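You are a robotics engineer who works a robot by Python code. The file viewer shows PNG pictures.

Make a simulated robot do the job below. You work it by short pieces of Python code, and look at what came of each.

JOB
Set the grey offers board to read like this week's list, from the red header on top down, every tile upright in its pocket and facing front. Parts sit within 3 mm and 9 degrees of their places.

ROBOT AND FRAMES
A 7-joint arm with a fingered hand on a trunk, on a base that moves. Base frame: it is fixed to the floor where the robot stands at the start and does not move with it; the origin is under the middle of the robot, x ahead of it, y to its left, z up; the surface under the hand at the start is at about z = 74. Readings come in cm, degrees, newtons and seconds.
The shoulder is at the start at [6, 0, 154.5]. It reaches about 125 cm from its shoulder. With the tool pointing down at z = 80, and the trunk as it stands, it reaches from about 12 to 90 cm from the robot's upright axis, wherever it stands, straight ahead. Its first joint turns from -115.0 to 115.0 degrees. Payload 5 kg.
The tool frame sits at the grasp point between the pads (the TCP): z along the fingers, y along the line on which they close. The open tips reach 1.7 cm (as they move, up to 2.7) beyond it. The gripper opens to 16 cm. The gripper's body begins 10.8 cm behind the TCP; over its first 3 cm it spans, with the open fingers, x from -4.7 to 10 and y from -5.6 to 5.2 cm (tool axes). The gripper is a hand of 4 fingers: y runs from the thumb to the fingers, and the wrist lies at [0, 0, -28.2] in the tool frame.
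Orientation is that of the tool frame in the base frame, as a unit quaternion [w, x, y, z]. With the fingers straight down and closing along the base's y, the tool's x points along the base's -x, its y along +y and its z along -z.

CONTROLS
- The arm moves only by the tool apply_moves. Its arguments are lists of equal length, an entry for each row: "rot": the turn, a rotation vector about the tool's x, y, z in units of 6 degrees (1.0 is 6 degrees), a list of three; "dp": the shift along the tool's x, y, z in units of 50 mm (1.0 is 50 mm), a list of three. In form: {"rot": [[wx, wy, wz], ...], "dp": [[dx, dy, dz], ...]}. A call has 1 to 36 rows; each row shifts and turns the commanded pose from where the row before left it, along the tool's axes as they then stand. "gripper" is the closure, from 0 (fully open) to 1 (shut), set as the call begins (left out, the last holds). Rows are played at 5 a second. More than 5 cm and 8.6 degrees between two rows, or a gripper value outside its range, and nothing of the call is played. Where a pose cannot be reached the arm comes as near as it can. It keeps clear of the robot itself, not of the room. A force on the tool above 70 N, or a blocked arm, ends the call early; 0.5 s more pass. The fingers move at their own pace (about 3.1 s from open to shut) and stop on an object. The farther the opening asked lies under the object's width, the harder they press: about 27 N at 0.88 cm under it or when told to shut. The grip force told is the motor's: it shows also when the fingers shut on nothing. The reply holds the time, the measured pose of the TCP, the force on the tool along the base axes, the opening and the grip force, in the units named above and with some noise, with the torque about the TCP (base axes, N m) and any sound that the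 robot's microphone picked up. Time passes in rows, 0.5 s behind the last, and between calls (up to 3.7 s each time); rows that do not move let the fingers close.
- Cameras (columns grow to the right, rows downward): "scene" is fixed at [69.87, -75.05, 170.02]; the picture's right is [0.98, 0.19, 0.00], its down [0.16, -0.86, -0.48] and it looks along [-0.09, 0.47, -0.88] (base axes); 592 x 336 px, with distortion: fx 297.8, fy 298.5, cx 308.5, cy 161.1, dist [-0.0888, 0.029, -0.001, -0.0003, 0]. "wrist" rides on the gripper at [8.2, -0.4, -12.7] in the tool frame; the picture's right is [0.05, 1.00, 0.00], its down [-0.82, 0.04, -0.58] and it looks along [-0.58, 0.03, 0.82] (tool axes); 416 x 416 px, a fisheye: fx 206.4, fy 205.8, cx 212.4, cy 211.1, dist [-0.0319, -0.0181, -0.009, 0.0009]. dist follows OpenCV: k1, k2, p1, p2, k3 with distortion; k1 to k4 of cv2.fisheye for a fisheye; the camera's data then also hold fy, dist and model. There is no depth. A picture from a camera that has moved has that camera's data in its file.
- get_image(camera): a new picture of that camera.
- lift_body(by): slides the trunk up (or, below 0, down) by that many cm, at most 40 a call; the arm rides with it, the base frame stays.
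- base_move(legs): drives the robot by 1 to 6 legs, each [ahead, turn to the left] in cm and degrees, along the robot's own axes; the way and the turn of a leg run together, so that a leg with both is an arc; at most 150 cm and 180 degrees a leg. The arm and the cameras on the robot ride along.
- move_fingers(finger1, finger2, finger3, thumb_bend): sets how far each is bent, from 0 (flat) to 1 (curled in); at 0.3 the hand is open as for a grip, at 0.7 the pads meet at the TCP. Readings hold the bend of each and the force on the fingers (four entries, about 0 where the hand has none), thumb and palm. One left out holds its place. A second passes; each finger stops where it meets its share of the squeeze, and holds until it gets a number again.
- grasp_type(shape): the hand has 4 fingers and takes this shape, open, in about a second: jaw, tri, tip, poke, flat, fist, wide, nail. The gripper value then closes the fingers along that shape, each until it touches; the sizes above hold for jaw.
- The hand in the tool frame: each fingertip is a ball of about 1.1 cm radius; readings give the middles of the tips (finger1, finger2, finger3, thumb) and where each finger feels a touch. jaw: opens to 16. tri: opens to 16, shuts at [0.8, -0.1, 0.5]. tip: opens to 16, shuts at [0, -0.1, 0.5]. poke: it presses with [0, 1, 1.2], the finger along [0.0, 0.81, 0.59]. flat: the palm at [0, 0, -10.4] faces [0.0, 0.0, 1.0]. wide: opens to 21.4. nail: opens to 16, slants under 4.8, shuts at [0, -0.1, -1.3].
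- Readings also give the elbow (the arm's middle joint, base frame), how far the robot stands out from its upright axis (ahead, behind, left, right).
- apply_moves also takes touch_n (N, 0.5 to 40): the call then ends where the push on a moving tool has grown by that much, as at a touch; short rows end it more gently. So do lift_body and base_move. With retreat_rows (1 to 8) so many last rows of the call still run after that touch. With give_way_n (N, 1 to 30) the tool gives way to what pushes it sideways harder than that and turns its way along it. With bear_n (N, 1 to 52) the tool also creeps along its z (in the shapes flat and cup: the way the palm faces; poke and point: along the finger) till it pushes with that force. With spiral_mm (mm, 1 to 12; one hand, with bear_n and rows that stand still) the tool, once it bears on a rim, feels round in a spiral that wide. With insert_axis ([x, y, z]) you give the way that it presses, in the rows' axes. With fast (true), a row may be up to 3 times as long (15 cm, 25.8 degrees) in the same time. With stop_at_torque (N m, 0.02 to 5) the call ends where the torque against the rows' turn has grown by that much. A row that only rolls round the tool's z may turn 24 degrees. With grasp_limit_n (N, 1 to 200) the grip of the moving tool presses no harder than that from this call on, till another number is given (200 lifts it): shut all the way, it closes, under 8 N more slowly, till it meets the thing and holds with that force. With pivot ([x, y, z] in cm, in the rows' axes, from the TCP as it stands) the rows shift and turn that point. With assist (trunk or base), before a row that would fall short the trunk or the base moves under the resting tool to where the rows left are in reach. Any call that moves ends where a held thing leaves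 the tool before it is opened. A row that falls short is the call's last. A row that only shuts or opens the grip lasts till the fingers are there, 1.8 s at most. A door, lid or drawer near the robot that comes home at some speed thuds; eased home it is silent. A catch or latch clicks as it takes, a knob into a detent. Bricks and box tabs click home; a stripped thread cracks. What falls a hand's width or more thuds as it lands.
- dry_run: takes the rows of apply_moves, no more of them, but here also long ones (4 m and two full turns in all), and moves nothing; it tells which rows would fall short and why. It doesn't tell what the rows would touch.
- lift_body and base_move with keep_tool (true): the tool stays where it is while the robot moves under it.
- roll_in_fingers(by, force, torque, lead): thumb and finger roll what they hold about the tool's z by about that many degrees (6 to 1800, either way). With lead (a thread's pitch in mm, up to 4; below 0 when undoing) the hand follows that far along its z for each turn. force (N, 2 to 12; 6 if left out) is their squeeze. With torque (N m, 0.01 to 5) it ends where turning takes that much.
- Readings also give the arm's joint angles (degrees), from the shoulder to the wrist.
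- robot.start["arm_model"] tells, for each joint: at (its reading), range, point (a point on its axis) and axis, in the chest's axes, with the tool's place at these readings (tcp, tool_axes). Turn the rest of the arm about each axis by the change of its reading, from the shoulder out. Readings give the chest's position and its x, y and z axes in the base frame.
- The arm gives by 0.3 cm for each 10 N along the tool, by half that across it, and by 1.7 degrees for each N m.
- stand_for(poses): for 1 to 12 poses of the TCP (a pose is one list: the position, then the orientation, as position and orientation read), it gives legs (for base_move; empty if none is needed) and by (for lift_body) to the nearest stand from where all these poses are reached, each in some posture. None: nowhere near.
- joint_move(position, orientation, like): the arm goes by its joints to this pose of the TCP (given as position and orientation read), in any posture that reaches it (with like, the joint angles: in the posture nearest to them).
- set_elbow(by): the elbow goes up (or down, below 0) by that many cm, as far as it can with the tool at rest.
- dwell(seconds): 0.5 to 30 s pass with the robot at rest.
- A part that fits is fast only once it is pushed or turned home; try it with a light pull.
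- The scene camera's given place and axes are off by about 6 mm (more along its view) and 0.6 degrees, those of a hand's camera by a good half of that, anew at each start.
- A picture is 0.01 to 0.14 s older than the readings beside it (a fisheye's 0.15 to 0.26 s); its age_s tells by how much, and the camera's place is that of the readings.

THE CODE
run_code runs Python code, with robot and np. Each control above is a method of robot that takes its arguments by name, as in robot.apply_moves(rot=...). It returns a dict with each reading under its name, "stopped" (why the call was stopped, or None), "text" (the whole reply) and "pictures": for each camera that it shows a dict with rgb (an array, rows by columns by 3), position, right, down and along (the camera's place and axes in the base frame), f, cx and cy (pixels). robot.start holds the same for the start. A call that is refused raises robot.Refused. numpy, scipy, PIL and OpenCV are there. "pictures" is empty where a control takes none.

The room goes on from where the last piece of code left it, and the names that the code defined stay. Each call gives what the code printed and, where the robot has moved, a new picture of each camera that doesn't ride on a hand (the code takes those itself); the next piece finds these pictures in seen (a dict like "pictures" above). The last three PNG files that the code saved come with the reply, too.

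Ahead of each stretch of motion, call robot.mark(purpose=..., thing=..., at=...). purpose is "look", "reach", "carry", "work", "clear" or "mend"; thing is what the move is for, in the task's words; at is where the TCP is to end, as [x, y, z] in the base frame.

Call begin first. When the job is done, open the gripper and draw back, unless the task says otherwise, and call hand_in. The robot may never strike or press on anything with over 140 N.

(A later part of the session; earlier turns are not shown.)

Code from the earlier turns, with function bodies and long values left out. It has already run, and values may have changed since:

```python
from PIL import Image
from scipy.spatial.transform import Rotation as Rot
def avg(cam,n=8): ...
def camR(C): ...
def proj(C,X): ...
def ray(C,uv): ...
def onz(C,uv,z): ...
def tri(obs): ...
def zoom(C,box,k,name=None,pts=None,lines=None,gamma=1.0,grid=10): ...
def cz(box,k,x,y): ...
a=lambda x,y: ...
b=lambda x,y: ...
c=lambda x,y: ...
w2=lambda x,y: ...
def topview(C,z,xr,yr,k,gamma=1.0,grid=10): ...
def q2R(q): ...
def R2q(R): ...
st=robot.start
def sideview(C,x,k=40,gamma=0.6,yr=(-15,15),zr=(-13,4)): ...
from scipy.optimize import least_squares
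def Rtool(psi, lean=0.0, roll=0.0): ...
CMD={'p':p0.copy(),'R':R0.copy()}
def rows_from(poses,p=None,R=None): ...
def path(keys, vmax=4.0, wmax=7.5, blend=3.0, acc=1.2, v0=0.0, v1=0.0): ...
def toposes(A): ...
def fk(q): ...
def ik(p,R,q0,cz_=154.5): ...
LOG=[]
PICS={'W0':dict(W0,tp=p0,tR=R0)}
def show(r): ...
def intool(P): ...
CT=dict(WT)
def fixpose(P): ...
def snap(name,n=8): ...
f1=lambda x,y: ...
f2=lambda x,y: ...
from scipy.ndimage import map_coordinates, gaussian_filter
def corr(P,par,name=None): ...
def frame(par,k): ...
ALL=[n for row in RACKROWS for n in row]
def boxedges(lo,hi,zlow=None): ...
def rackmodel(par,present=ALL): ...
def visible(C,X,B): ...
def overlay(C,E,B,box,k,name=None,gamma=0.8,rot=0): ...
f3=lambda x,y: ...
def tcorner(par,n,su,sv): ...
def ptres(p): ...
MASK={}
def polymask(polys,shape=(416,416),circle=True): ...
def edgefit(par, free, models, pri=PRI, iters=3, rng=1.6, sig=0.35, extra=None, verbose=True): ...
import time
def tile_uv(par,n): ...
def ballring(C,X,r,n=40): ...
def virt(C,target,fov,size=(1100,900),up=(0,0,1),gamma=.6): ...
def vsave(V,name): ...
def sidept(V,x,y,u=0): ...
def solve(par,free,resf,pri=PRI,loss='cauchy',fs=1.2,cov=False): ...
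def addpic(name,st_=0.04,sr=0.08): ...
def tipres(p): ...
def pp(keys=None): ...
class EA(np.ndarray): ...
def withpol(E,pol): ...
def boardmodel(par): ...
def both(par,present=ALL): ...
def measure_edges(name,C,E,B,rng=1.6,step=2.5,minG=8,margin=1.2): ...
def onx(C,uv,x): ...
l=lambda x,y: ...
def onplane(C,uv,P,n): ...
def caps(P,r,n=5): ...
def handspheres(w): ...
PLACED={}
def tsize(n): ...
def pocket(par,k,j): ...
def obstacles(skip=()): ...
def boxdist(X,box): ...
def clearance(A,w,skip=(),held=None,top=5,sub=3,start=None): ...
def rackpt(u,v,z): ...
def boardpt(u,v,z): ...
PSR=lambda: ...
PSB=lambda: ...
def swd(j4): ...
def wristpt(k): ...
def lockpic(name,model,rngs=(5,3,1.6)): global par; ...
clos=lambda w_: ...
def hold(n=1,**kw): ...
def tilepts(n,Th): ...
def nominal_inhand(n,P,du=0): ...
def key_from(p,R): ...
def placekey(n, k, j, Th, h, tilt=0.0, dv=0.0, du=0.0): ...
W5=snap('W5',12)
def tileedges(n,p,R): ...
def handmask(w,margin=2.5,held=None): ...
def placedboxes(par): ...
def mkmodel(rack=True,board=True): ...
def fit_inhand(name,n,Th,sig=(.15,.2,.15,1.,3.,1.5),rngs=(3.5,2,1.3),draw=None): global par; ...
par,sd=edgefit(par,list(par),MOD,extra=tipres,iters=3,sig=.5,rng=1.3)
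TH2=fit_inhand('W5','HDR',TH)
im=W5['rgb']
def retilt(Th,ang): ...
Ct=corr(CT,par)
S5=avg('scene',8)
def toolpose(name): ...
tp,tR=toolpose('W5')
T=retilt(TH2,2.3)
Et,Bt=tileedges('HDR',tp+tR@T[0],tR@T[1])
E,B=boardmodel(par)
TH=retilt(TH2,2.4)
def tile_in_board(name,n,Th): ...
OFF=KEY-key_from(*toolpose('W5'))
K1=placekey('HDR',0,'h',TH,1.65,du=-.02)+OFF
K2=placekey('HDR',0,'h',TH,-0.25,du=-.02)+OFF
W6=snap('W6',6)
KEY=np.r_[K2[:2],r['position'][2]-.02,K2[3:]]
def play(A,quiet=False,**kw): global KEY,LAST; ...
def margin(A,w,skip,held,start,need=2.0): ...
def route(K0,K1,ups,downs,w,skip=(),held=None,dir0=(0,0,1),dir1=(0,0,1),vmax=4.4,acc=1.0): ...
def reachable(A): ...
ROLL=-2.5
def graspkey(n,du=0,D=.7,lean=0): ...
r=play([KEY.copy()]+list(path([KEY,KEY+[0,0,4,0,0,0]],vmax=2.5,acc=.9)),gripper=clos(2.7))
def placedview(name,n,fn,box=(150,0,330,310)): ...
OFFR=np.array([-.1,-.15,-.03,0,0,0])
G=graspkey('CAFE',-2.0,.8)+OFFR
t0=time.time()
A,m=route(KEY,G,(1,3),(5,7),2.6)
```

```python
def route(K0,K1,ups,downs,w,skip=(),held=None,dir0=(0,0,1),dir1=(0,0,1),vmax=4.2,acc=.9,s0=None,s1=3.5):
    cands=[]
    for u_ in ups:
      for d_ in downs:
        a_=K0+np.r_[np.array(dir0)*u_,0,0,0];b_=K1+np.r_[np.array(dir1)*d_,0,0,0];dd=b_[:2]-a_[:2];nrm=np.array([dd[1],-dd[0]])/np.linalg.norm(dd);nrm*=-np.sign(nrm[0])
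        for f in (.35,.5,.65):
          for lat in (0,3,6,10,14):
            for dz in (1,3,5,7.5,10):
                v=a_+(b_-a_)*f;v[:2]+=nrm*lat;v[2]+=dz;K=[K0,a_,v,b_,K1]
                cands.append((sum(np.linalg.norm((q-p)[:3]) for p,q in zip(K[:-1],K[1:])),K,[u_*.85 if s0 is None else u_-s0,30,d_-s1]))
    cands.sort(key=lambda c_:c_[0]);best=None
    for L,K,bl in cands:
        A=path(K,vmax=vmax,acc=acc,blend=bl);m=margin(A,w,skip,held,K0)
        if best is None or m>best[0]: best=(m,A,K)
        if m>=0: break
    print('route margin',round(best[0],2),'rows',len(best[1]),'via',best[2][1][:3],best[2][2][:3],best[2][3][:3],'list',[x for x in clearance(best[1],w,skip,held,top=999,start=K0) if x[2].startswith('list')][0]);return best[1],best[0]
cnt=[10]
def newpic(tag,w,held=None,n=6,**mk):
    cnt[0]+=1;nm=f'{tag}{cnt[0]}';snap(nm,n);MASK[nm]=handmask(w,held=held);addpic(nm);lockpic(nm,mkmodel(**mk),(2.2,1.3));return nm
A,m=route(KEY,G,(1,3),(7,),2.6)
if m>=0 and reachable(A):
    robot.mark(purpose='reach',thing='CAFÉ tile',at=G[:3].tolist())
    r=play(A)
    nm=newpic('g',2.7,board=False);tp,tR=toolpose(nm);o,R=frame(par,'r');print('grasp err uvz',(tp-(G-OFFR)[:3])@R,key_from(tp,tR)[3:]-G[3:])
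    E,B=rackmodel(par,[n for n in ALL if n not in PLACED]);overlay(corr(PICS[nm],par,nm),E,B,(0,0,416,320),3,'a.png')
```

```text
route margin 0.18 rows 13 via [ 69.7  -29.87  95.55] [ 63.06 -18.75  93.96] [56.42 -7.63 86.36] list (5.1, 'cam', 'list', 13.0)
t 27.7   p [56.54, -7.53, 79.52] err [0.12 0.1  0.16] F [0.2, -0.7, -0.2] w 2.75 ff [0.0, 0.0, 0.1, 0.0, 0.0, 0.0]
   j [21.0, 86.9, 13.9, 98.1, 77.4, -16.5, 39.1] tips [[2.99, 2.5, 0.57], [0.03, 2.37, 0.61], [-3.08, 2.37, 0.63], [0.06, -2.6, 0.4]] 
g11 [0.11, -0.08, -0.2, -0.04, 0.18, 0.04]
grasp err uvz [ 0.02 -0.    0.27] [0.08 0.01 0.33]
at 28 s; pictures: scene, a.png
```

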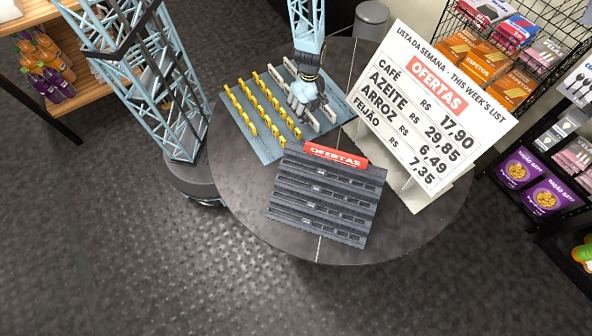

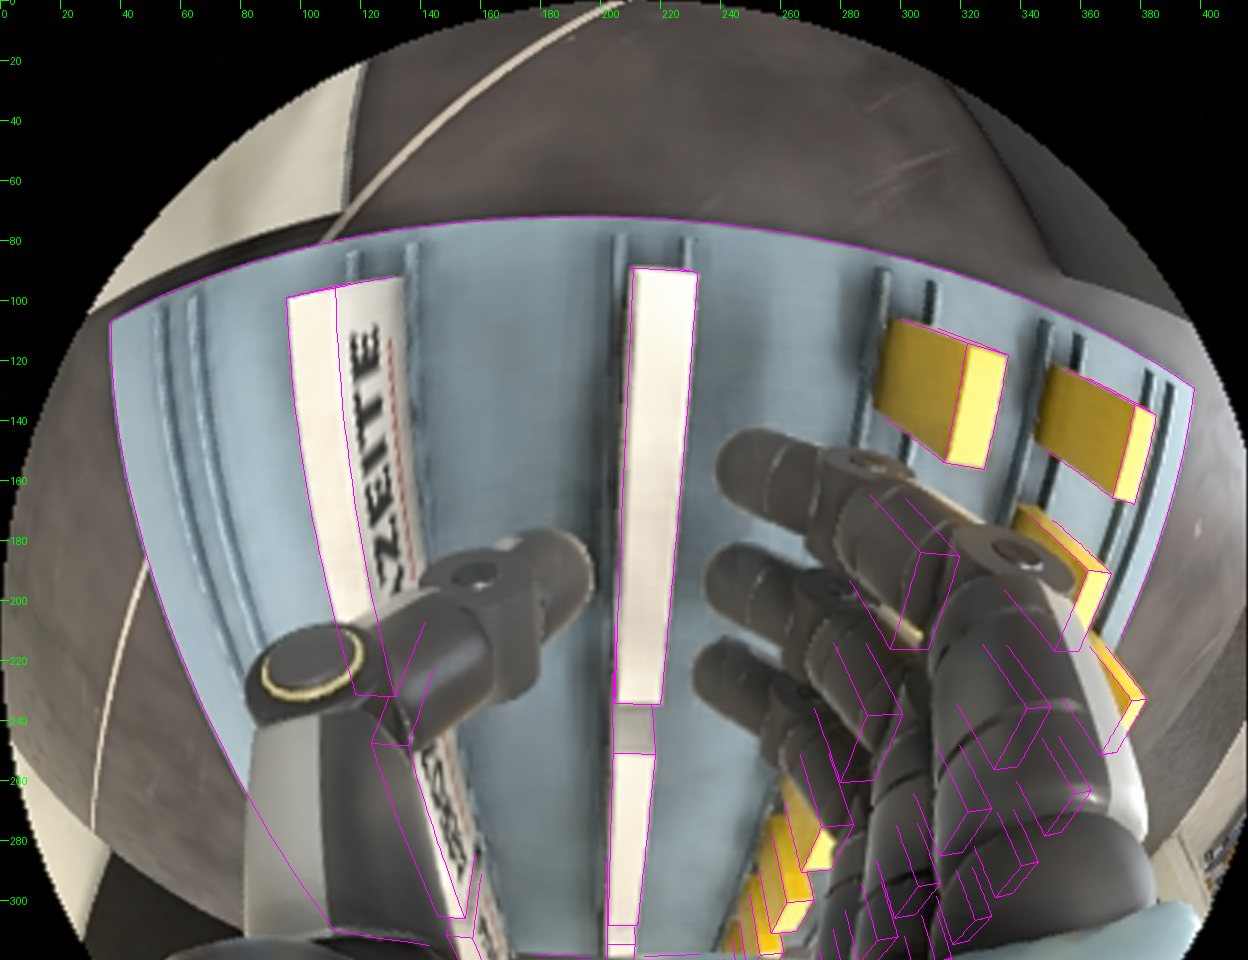

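```python
def nominal_inhand(n,nm,tilt=2.5):
    tp,tR=toolpose(nm);u,v,wd,zt=tile_uv(par,n);Rt=Rtool(PSR());pt=rackpt(u,v,zt)
    t=tR.T@(pt-tp);rv=Rot.from_matrix(tR.T@Rt).as_rotvec();rv[0]=np.radians(tilt);rv[2]=0;R=Rot.from_rotvec(rv).as_matrix()
    t[1]=.03+(.5-t[2])*np.tan(np.radians(tilt));return t,R
def fit_inhand(name,n,Th,sig=(.12,.15,.08,2.,1.,2.),w=.95,fn=None):
    C=corr(dict(CT,rgb=PICS[name]['rgb']),par);mask=handmask(w,margin=1);im=C['rgb'];s_=tsize(n)
    F=im[...,0]*.5+im[...,1]*.5 if len(n)>2 else im[...,0]*.6+im[...,1]*.6-.35*im[...,2]
    def pose(x):
        dR=Rot.from_rotvec(np.radians(x[3:])).as_matrix();c_=np.array([0,0,.5]);return c_+dR@(Th[0]-c_)+x[:3],dR@Th[1]
    hx=s_[0]/2;lo=np.array([-hx,-.6,0]);hi=np.array([hx,.6,s_[2]]);x=np.zeros(6)
    for rg in (3.5,2.5,1.5,1.2):
        p,R=pose(x);cl=(C['position']-p)@R;Q=[];Dn=[]
        for ax in range(3):
            a1,a2=[i for i in range(3) if i!=ax]
            for s1 in (0,1):
                for s2 in (0,1):
                    v1=cl[a1]>hi[a1] if s1 else cl[a1]<lo[a1];v2=cl[a2]>hi[a2] if s2 else cl[a2]<lo[a2]
                    if v1==v2: continue
                    m_=int(max(5,min(24,(hi-lo)[ax]*3)))
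                    for t in (np.arange(m_)+1)/(m_+1):
                        q=np.zeros(3);q[ax]=lo[ax]+t*(hi-lo)[ax];q[a1]=hi[a1] if s1 else lo[a1];q[a2]=hi[a2] if s2 else lo[a2];Q.append(q);Dn.append(np.eye(3)[ax])
        Q=np.array(Q);Dn=np.array(Dn);uv=proj(C,p+Q@R.T);tg=proj(C,p+(Q+.01*Dn)@R.T)-uv;tg/=np.linalg.norm(tg,axis=1,keepdims=True);nr=np.stack([-tg[:,1],tg[:,0]],1)
        inn=proj(C,p+(Q*(1-.02*(1-Dn))+.02*(1-Dn)*(lo+hi)/2)@R.T)-uv;nr*=np.sign((inn*nr).sum(1))[:,None]
        ok=mask[np.round(uv[:,1]).astype(int),np.round(uv[:,0]).astype(int)]==0
        ss=np.arange(-rg-.5,rg+.51,.1);Z=uv[:,None]+nr[:,None]*ss[None,:,None];pr=map_coordinates(F,[Z[...,1],Z[...,0]],order=3);g=pr[:,10:]-pr[:,:-10];sm=ss[5:-5]
        j=np.zeros(len(Q),int)
        for i in range(len(Q)):
            pk=[k for k in range(1,len(sm)-1) if g[i,k]>=g[i,k-1] and g[i,k]>g[i,k+1] and g[i,k]>max(18,.45*g[i].max())]
            if pk: j[i]=pk[0]
            else: ok[i]=False
        q=(uv+nr*(sm[j]+.1)[:,None])[ok];Qo=Q[ok];no=nr[ok]
        def f(x):
            p,R=pose(x);r_=((proj(C,p+Qo@R.T)-q)*no).sum(1)/(.35*rg);return np.r_[np.sign(r_)*np.sqrt(np.log1p(r_**2)),x/np.array(sig)]
        s=least_squares(f,x);x=s.x
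    T=pose(x);sdv=np.sqrt(np.diag(np.linalg.inv(s.jac.T@s.jac)))
    print('inhand n',len(q),'rms',round(float(np.sqrt(np.mean(s.fun[:-6]**2))*.35*rg),2),'d',x,'sd',sdv,'\n   top',T[0],'bottom',T[0]+T[1][:,2]*s_[2],'rot',np.degrees(Rot.from_matrix(T[1]).as_rotvec()))
    if fn:
        Et,Bt=tileedges(n,*T);ts=np.linspace(0,1,12)[:,None];L=[]
        for e in Et:
            X=e[0]*(1-ts)+e[1]*ts
            if visible(C,X,Bt)[3:9].all(): L.append([tuple(u_) for u_ in proj(C,X)])
        uv=proj(C,Et.reshape(-1,3));box=(175,int(uv[:,1].min())-22,265,int(uv[:,1].max())+12);k=min(9,1000/(box[3]-box[1]))
        I1=zoom(C,box,k,None,lines=L,pts=q,gamma=.8);I2=zoom(C,box,k,None,gamma=.8);I=Image.new('RGB',(I1.width*2,I1.height));I.paste(I1,(0,0));I.paste(I2,(I1.width,0));I.save(fn)
    return T
n='CAFE'
r=play([KEY+[0,0,-.1,0,0,0]],gripper=clos(.6));HELD=n
nm=newpic('c',.95,held=(n,nominal_inhand(n,nm)),board=False);TH=nominal_inhand(n,nm);print(TH[0])
TH=fit_inhand(nm,n,TH,fn='a.png')
OFFB=OFF*[1,1,1,0,0,0]
HV=placekey(n,1,'w',TH,2.5,tilt=2)+OFFB
A,m=route(KEY,HV,(7,9),(4,6,8),1.2,skip=[n],held=tilepts(n,TH),s0=2.,s1=2.)
print(clearance(A,1.2,[n],tilepts(n,TH)),clearance([HV-[0,0,2.5,0,0,0]],1.2,[n],start=HV),reachable(A))
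```

```text
t 29.0   p [56.4, -7.56, 79.44] err [-0.02  0.07  0.18] F [0.1, -0.2, 0.0] w 1.0 ff [3.3, 3.5, 3.5, 0.1, 10.1, 0.0]
   j [21.1, 87.0, 13.9, 97.9, 77.4, -16.5, 39.1] tips [[2.97, 1.37, 0.61], [0.0, 1.39, 0.65], [-3.01, 1.5, 0.57], [0.04, -1.58, 0.39]] [[3.02, 0.65, 0.45], [-0.03, 0.58, 0.52], [-2.92, 0.6, 0.5], [0.02, -0.63, 0.4]]
c12 [-0.0, -0.06, 0.07, 0.01, 0.01, 0.07]
[ 1.95  0.06 -0.19]
inhand n 72 rms 0.22 d [-0.03  0.02  0.06 -0.36 -0.22  0.5 ] sd [0.01 0.01 0.03 0.16 0.26 0.09] 
   top [ 1.92  0.09 -0.12] bottom [ 1.91 -0.09  4.87] rot [ 2.14 -0.14  0.5 ]
route margin 0.06 rows 15 via [56.42 -7.63 88.26] [ 56.74 -24.17  99.77] [ 56.92 -33.07  98.27] list (5.09, 'cam', 'list', 0.0)
[(-0.24, 'tile', 'rack', 0.0), (0.72, 'tile', 'board4', 14.3), (1.13, 'tile', 'board3', 15.0), (1.48, 'thumb', 'PHDR', 15.0), (1.69, 'f3', 'LEITE', 0.0)] [(0.75, 'thumb', 'board0', 1.0), (0.88, 'thumb', 'board1', 1.0), (1.08, 'thumb', 'PHDR', 1.0), (1.86, 'thumb', 'board3', 1.0), (1.94, 'f1', 'board3', 1.0)] True
at 29 s; pictures: scene, a.png
```

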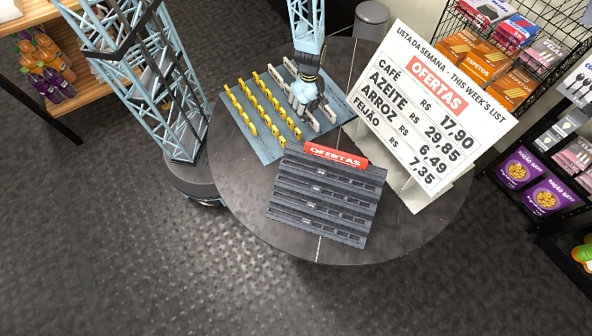

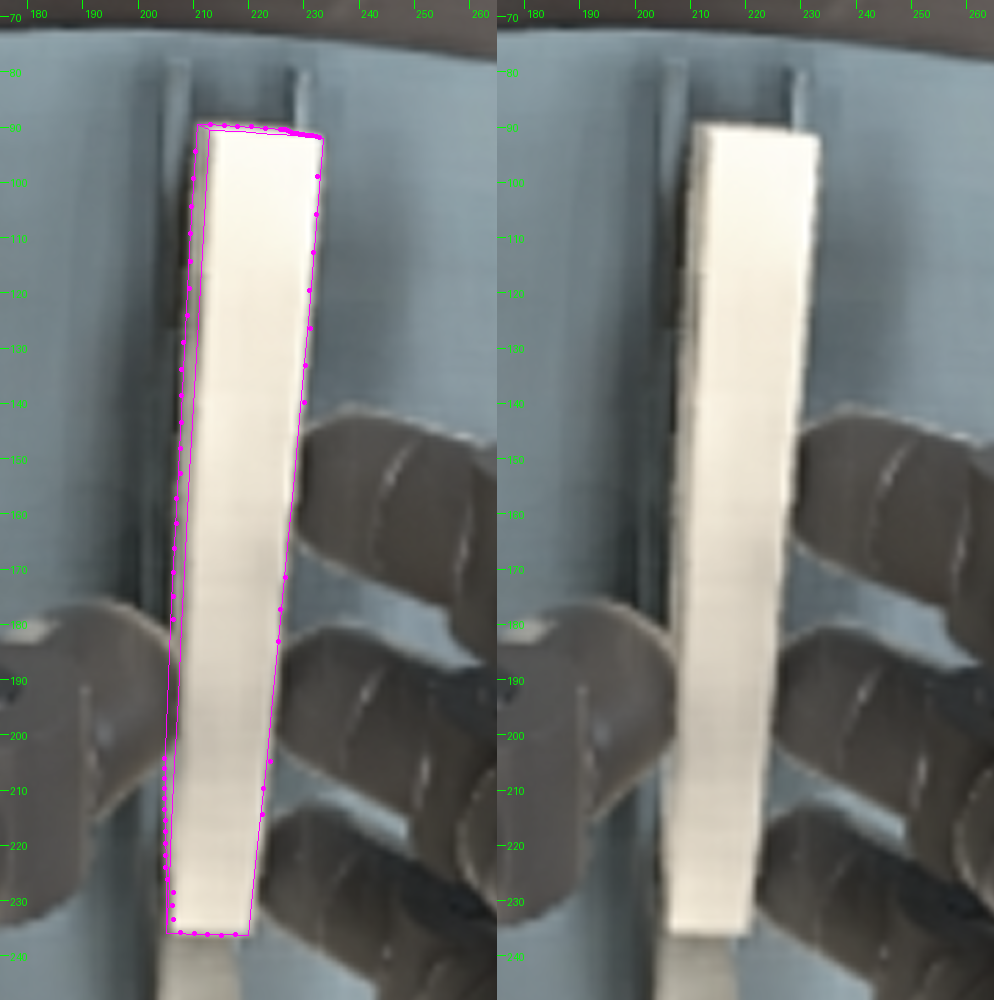

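```python
robot.mark(purpose='carry',thing='CAFÉ tile to row 1',at=(HV[:3]-[0,0,2.5]).tolist())
r=play(A)
def hovermeasure(n,k,j,fn='a.png',fn2='b.png'):
    global TH,OFF,nm
    nm=newpic('h',.95,held=(n,TH),n=8,rack=False);TH=fit_inhand(nm,n,TH,fn=fn)
    pb,ang=tile_in_board(nm,n,TH);print('bottom - pocket',pb-pocket(par,k,j),'angles',ang)
    OFF=KEY-key_from(*toolpose(nm));print('off',OFF)
    if fn2:
        E,B=boardmodel(par);tp,tR=toolpose(nm);Et,Bt=tileedges(n,tp+tR@TH[0],tR@TH[1])
        overlay(corr(PICS[nm],par,nm),np.r_[np.asarray(E),Et],B+Bt+placedboxes(par),(100,0,340,290),4,fn2,gamma=.7)
hovermeasure(n,1,'w')
```

```text
t 32.5   p [56.94, -33.08, 90.48] err [ 0.02 -0.01  0.21] F [0.1, 0.2, -1.1] w 0.99 ff [3.5, 3.1, 3.4, 0.1, 9.9, 0.1]
   j [52.2, 78.1, 23.2, 97.0, 103.3, -23.3, -54.3] tips [[2.97, 1.37, 0.61], [0.0, 1.39, 0.65], [-3.01, 1.5, 0.57], [0.01, -1.7, 0.32]] [[2.93, 0.51, 0.68], [0.03, 0.5, 0.5], [-2.99, 0.35, 0.5], [0.0, -0.68, 0.43]]
h13 [-0.12, 0.07, -0.06, 0.17, -0.04, -0.03]
inhand n 61 rms 0.22 d [ 0.01 -0.   -0.02  1.74 -0.29 -0.03] sd [0.01 0.01 0.02 0.18 0.27 0.09] 
   top [ 1.93  0.11 -0.13] bottom [ 1.89 -0.23  4.85] rot [ 3.88 -0.43  0.47]
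bottom - pocket [-0.05  0.15  2.87] angles [ 0.17 -0.39  4.  ]
off [-0.09 -0.29 -0.43 -0.16  0.09 -0.26]
at 32 s; pictures: scene, a.png, b.png
```

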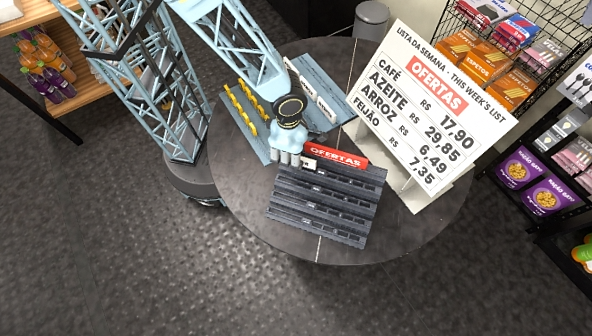

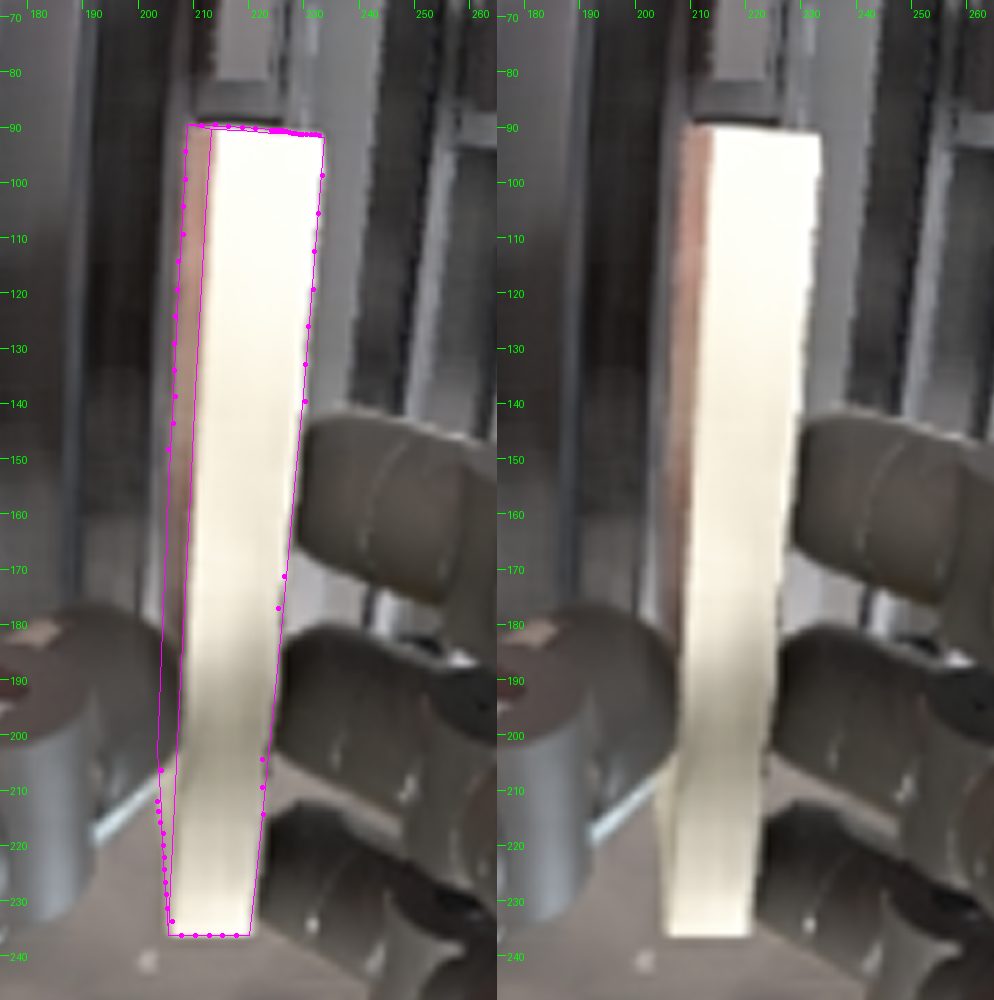

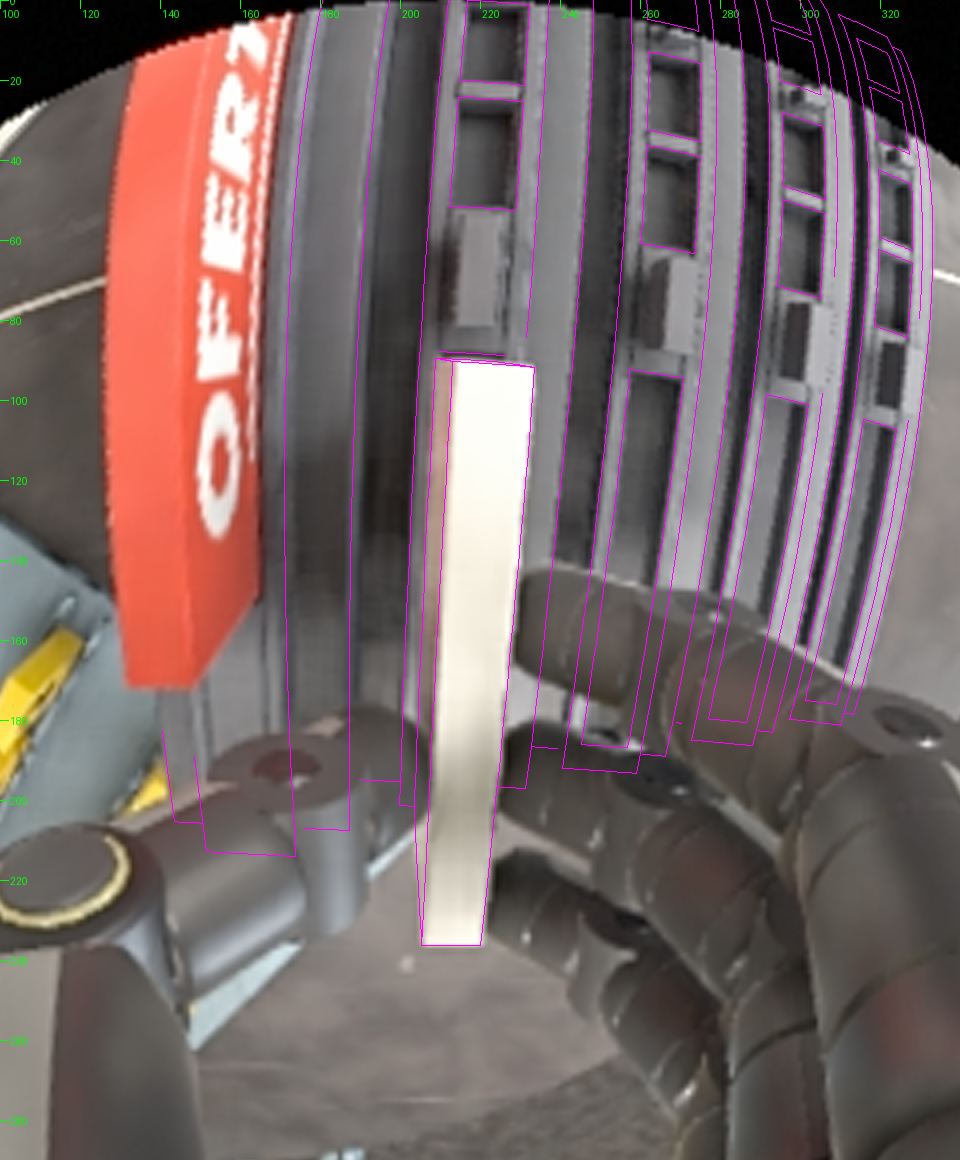

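```python
def insert(n,k,j,tilt,hend,du=0.,dv=0.,touch=3.,h1=1.6):
    off=OFF.copy();off[2]=KEY[2]-LAST['position'][2]-.06
    tt=np.tan(np.radians(tilt))
    K1=placekey(n,k,j,TH,h1,tilt,dv=dv-(h1-1.2)*tt,du=du)+off;K2=placekey(n,k,j,TH,hend,tilt,dv=dv+min(1.2-hend,1.2)*tt*.5,du=du)+off
    K0=K1+(K1-K2)/np.linalg.norm((K1-K2)[:3])*.35
    m_=int(np.ceil((h1-hend)/.33));A=np.array([K0,K1]+[K1+(K2-K1)*t for t in np.linspace(0,1,m_+1)[1:]])
    print('insert clearance',clearance(A-off,1.2,[n],top=3,start=K0-off))
    r=play(A,touch_n=touch);return r
def check_in(n,k,j,fn='a.png'):
    global nm
    nm=newpic('i',.95,held=(n,TH),rack=False);T=fit_inhand(nm,n,TH,sig=(.1,.1,.2,3,2,2),fn=fn)
    pb,ang=tile_in_board(nm,n,T);print('bottom - pocket',pb-pocket(par,k,j),'angles',ang)
r=insert(n,1,'w',3,-.2);check_in(n,1,'w')
```

```text
insert clearance [(0.48, 'thumb', 'board0', 8.0), (0.55, 'thumb', 'board1', 8.0), (1.03, 'thumb', 'PHDR', 6.7)]
t 34.4 STOP: stopped in row 6: the force on the tool changed by as much as was aske p [56.9, -33.07, 88.5] err [-0.02  0.06  0.  ] F [-0.5, 0.8, -0.3] w 0.94 ff [4.2, 3.1, 3.2, 0.1, 11.1, 0.1]
   j [49.9, 79.5, 20.6, 95.6, 101.7, -21.1, -51.4] tips [[2.97, 1.37, 0.61], [0.0, 1.39, 0.65], [-2.99, 1.29, 0.74], [0.01, -1.7, 0.32]] [[3.02, 0.48, 0.48], [0.07, 0.51, 0.47], [-2.96, 0.5, 0.65], [-0.03, -0.72, 0.4]]
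i14 [-0.17, -0.02, 0.1, 0.09, -0.03, -0.09]
inhand n 58 rms 0.24 d [-0.01  0.02 -0.06  1.39  1.18 -0.71] sd [0.01 0.01 0.03 0.18 0.28 0.11] 
   top [ 1.91  0.12 -0.23] bottom [ 1.97 -0.34  4.75] rot [ 5.28  0.71 -0.28]
bottom - pocket [0.05 0.09 0.94] angles [0.9  1.12 4.4 ]
at 34 s; pictures: scene, a.png
```

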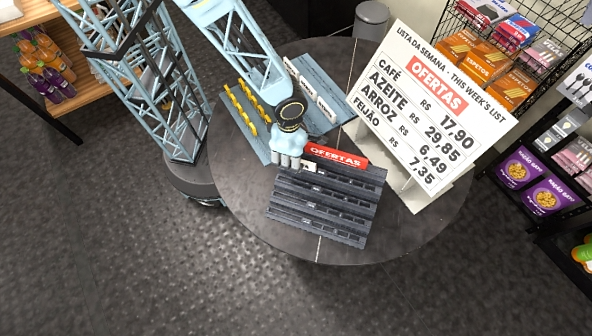

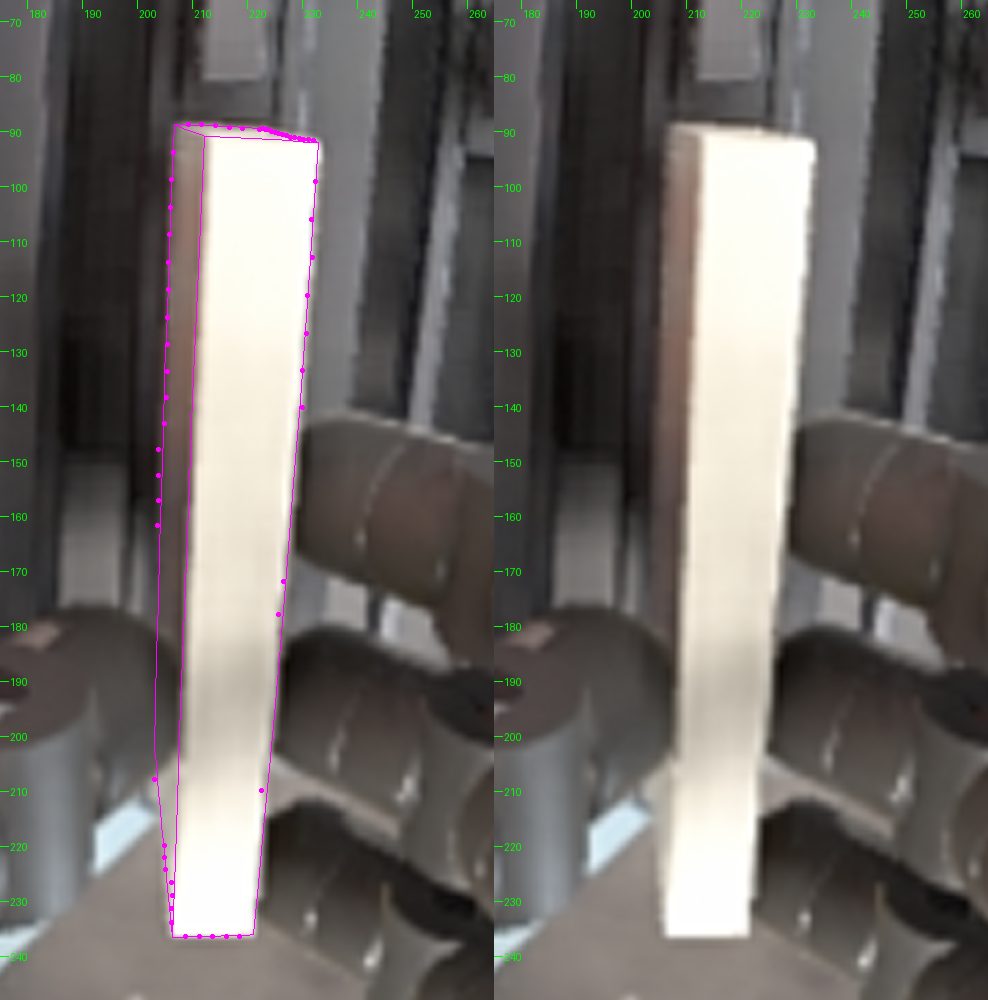

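```python
robot.mark(purpose='mend',thing='CAFÉ tile caught on the pocket rim',at=(KEY[:3]-[0,0,.9]).tolist())
TH=fit_inhand(nm,n,TH,sig=(.1,.1,.2,3,2,2))
o,Rb=frame(par,'b')
K1=KEY+np.r_[Rb@[-.07,-.16,.08],-.8,0,0]
r=play([K1,K1]);check_in(n,1,'w')
```

```text
inhand n 58 rms 0.24 d [-0.01  0.02 -0.06  1.39  1.18 -0.71] sd [0.01 0.01 0.03 0.18 0.28 0.11] 
   top [ 1.91  0.12 -0.23] bottom [ 1.97 -0.34  4.75] rot [ 5.28  0.71 -0.28]
t 35.0   p [56.87, -33.3, 88.63] err [ 0.04 -0.02  0.05] F [0.4, 0.6, 0.0] w 0.94 ff [3.8, 3.0, 3.1, 0.0, 10.9, 0.1]
   j [50.1, 79.4, 20.6, 95.6, 102.0, -21.1, -50.9] tips [[2.97, 1.37, 0.61], [0.0, 1.39, 0.65], [-2.99, 1.29, 0.74], [0.01, -1.7, 0.32]] [[3.02, 0.44, 0.5], [0.07, 0.52, 0.49], [-3.06, 0.54, 0.62], [-0.01, -0.72, 0.47]]
i15 [-0.09, 0.13, -0.04, 0.08, 0.05, 0.01]
inhand n 60 rms 0.24 d [ 0.   -0.01 -0.    1.2  -0.03 -0.11] sd [0.01 0.01 0.03 0.18 0.28 0.11] 
   top [ 1.92  0.13 -0.23] bottom [ 1.98 -0.44  4.74] rot [ 6.47  0.68 -0.39]
bottom - pocket [-0.03  0.01  1.07] angles [0.08 1.22 5.77]
at 35 s; pictures: scene, a.png
```

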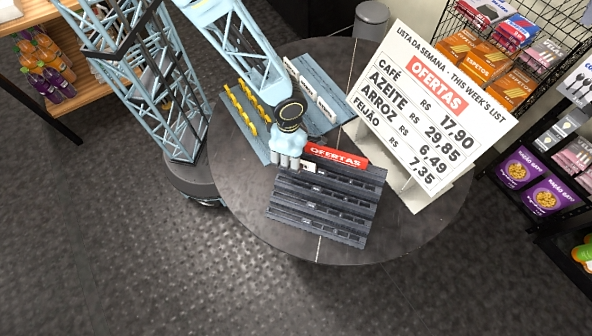

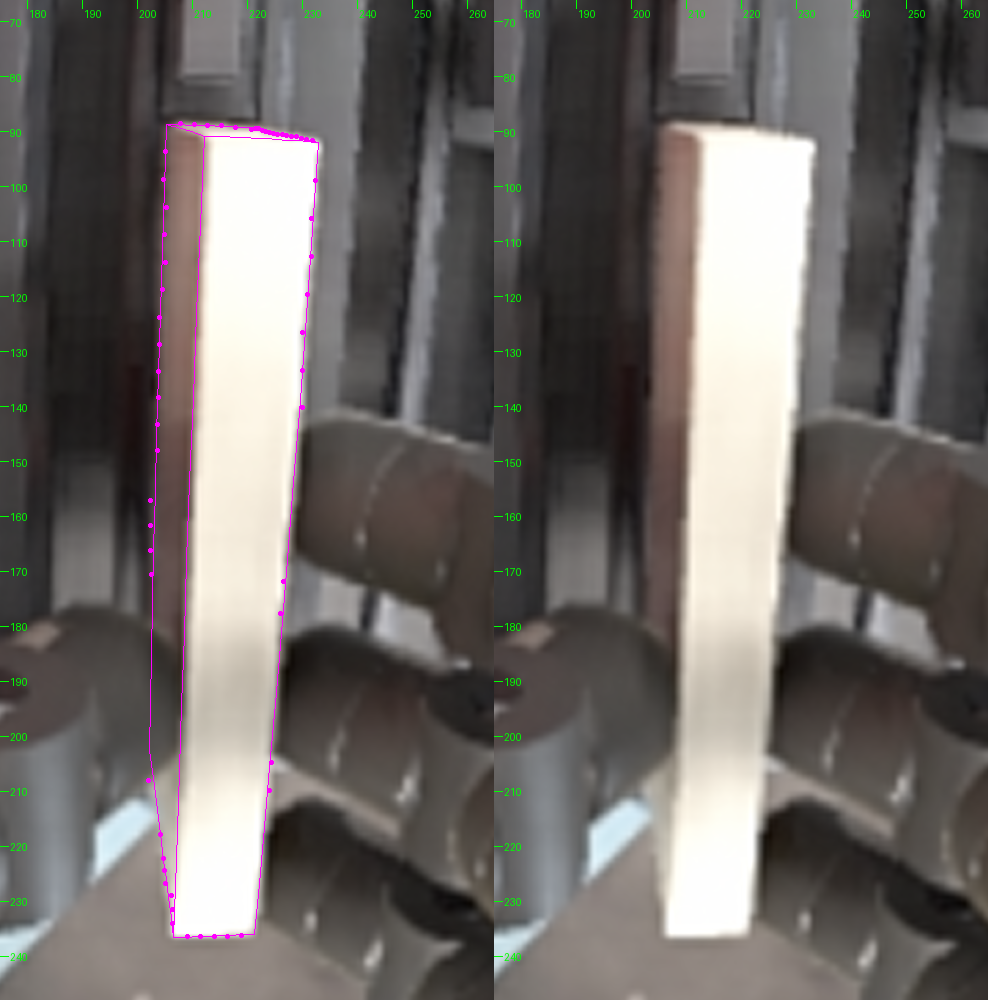

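```python
TH=fit_inhand(nm,n,TH,sig=(.1,.1,.2,3,2,2))
def closeup(nm,n,T,box,fn,k=14):
    E,B=boardmodel(par);tp,tR=toolpose(nm);Et,Bt=tileedges(n,tp+tR@T[0],tR@T[1]);C=corr(PICS[nm],par,nm)
    I1=overlay(C,np.r_[np.asarray(E),Et],Bt,box,k,None,gamma=.55);I2=zoom(C,box,k,None,gamma=.55,grid=5);I=Image.new('RGB',(I1.width*2,I1.height));I.paste(I1,(0,0));I.paste(I2,(I1.width,0));I.save(fn)
closeup(nm,n,TH,(192,20,242,100),'a.png',13)
closeup('h13',n,retilt(TH,3.88),(192,20,242,100),'b.png',13)
```

```text
inhand n 60 rms 0.24 d [ 0.   -0.01 -0.    1.2  -0.03 -0.11] sd [0.01 0.01 0.03 0.18 0.28 0.11] 
   top [ 1.92  0.13 -0.23] bottom [ 1.98 -0.44  4.74] rot [ 6.47  0.68 -0.39]
at 35 s; pictures: a.png, b.png
```

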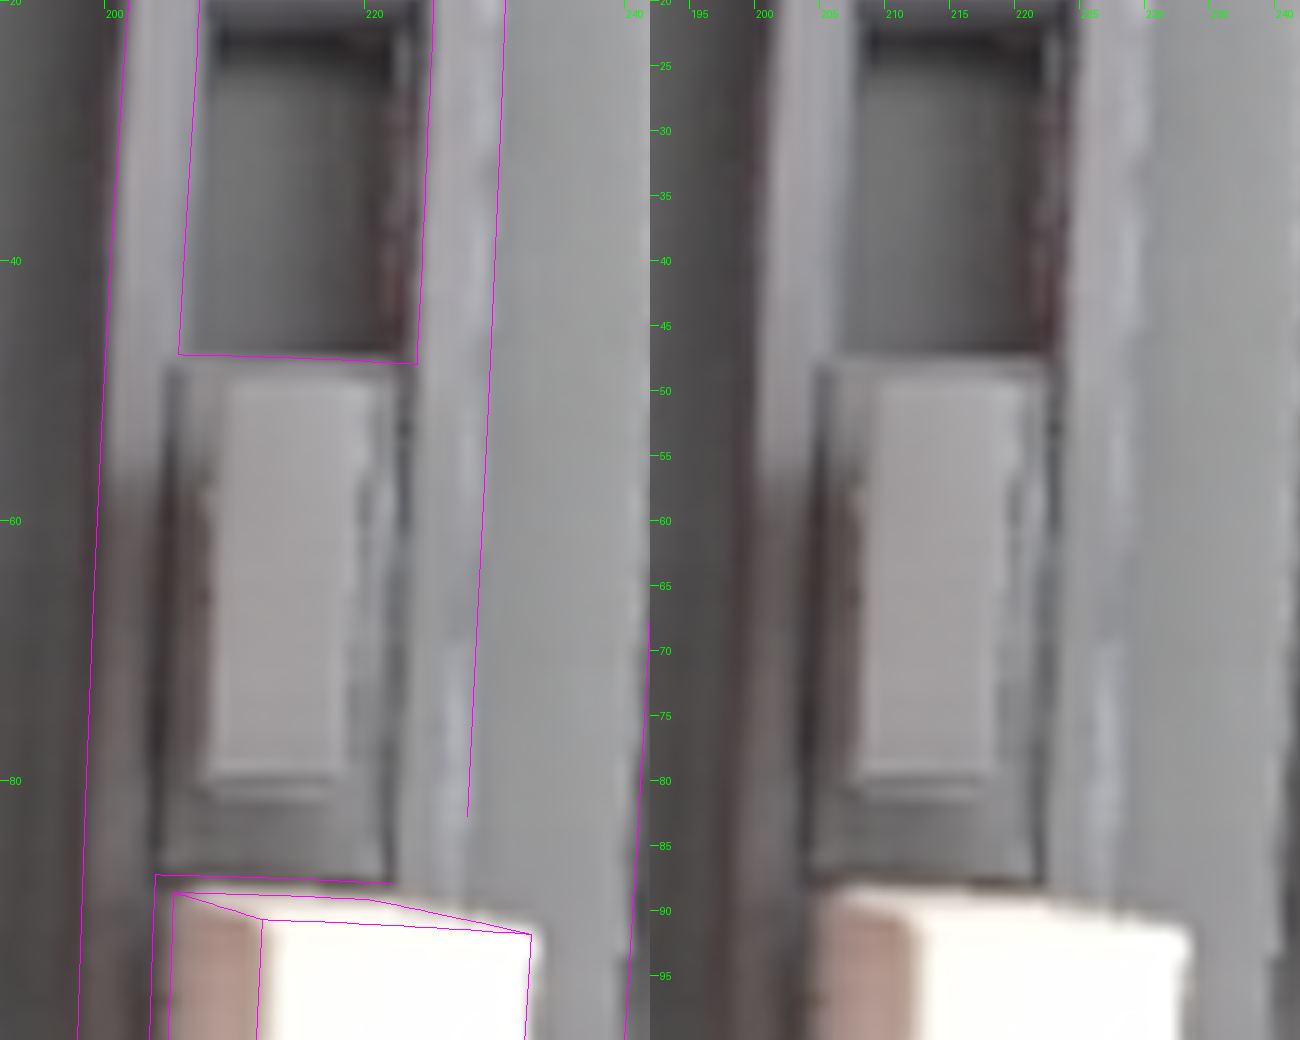

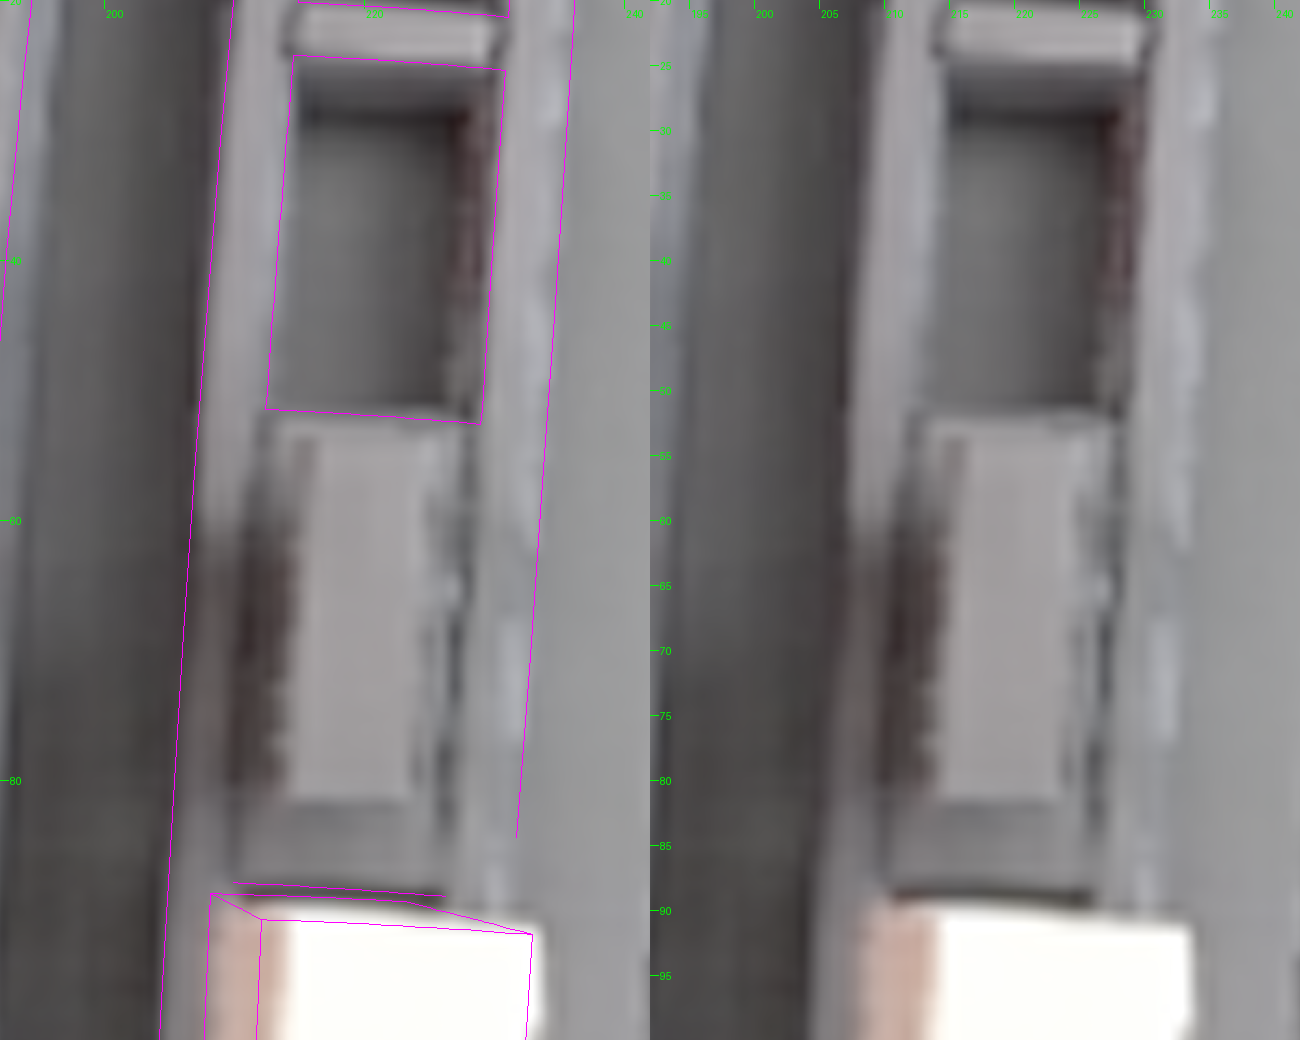

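```python
robot.mark(purpose='carry',thing='CAFÉ tile into its pocket',at=(KEY[:3]-[0,0,1.05]).tolist())
K2=KEY+np.r_[Rb@[-.03,.07,-1.3],0,-.6,0]
r=play([KEY+(K2-KEY)*t for t in np.linspace(0,1,6)[1:]],touch_n=3);check_in(n,1,'w')
```

```text
t 36.6 STOP: stopped in row 5: the force on the tool changed by as much as was aske p [56.87, -33.13, 87.86] err [0.05 0.11 0.01] F [-1.3, 1.6, 0.8] w 0.93 ff [3.2, 3.0, 3.4, 0.0, 10.5, 0.0]
   j [50.0, 80.5, 21.0, 94.5, 102.5, -22.0, -51.7] tips [[2.97, 1.37, 0.61], [0.0, 1.39, 0.65], [-2.99, 1.29, 0.74], [0.01, -1.7, 0.32]] [[3.09, 0.54, 0.52], [-0.01, 0.45, 0.55], [-2.96, 0.47, 0.57], [-0.03, -0.76, 0.51]]
i16 [-0.03, -0.04, -0.06, 0.04, -0.02, -0.06]
inhand n 58 rms 0.24 d [ 0.01 -0.01  0.03 -0.34 -0.82 -0.18] sd [0.01 0.01 0.03 0.18 0.32 0.11] 
   top [ 1.93  0.11 -0.17] bottom [ 1.92 -0.42  4.8 ] rot [ 6.14 -0.15 -0.52]
bottom - pocket [-0.09  0.1   0.14] angles [ 0.15 -0.19  5.29]
at 37 s; pictures: scene, a.png
```

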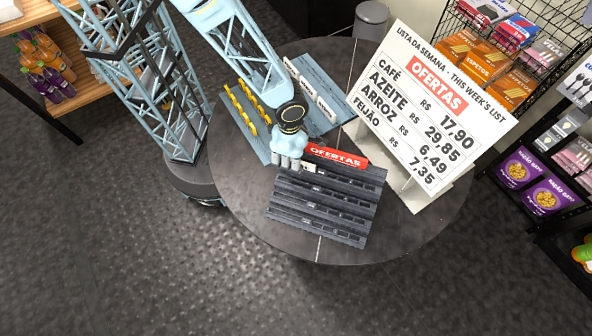

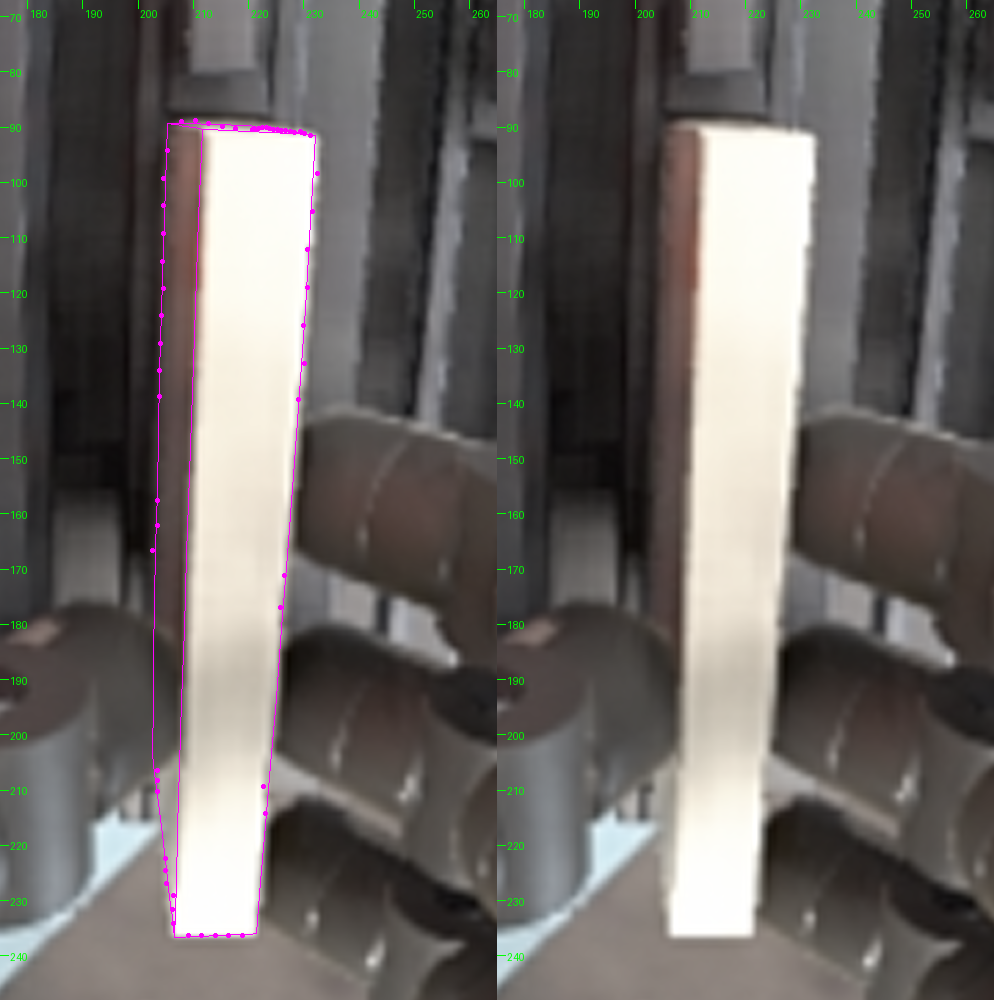

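```python
def release(n,k,j,label,w=2.0,up=3.5,fwd=.3,still=2):
    global HELD,nm
    o,Rb=frame(par,'b');K2=KEY+np.r_[Rb@[0,-fwd,up],0,0,0]
    robot.mark(purpose='clear',thing=label,at=K2[:3].tolist())
    A=[KEY.copy() for i in range(still-1)]+list(path([KEY,K2],vmax=2,acc=.7));print('release clearance',clearance(A,w,[n],top=2))
    r=play(A,gripper=clos(w),quiet=True);PLACED[n]=(k,j);HELD=None
    nm=newpic('r',w,rack=False);return r
def placedfit(nm,n,w=2.0,fn='a.png'):
    k,j=PLACED[n];Pk=pocket(par,k,j);tp,tR=toolpose(nm);Rt=Rtool(PSB());T=(tR.T@(boardpt(*(Pk+[0,0,tsize(n)[2]]))-tp),tR.T@Rt)
    Et,Bt=tileedges(n,boardpt(*(Pk+[0,0,tsize(n)[2]])),Rt);C=corr(PICS[nm],par,nm);uv=proj(C,Et.reshape(-1,3));box=(120,max(0,int(uv[:,1].min())-50),280,int(uv[:,1].max())+40);kk=min(4.5,900/(box[3]-box[1]))
    I1=overlay(C,Et,Bt,box,kk,None,gamma=.7);S_=corr(avg('scene',4),par);I2=zoom(S_,(255,120,400,255),5,None,grid=0,gamma=.85)
    I=Image.new('RGB',(I1.width+I2.width,max(I1.height,I2.height)));I.paste(I1,(0,0));I.paste(I2,(I1.width,0));I.save(fn)
r=release(n,1,'w','CAFÉ tile');placedfit(nm,n)
```

```text
release clearance [(0.7, 'thumb', 'board0', 0.0), (0.73, 'thumb', 'board1', 0.0)]
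t 39.0   p [56.88, -33.41, 91.29] err [ 0.1   0.13 -0.06] F [1.5, -0.6, -0.7] w 2.03 ff [0.1, 0.1, 0.1, 0.0, 0.0, 0.0]
r17 [-0.12, 0.03, 0.13, 0.02, -0.08, 0.07]
at 39 s; pictures: scene, a.png
```

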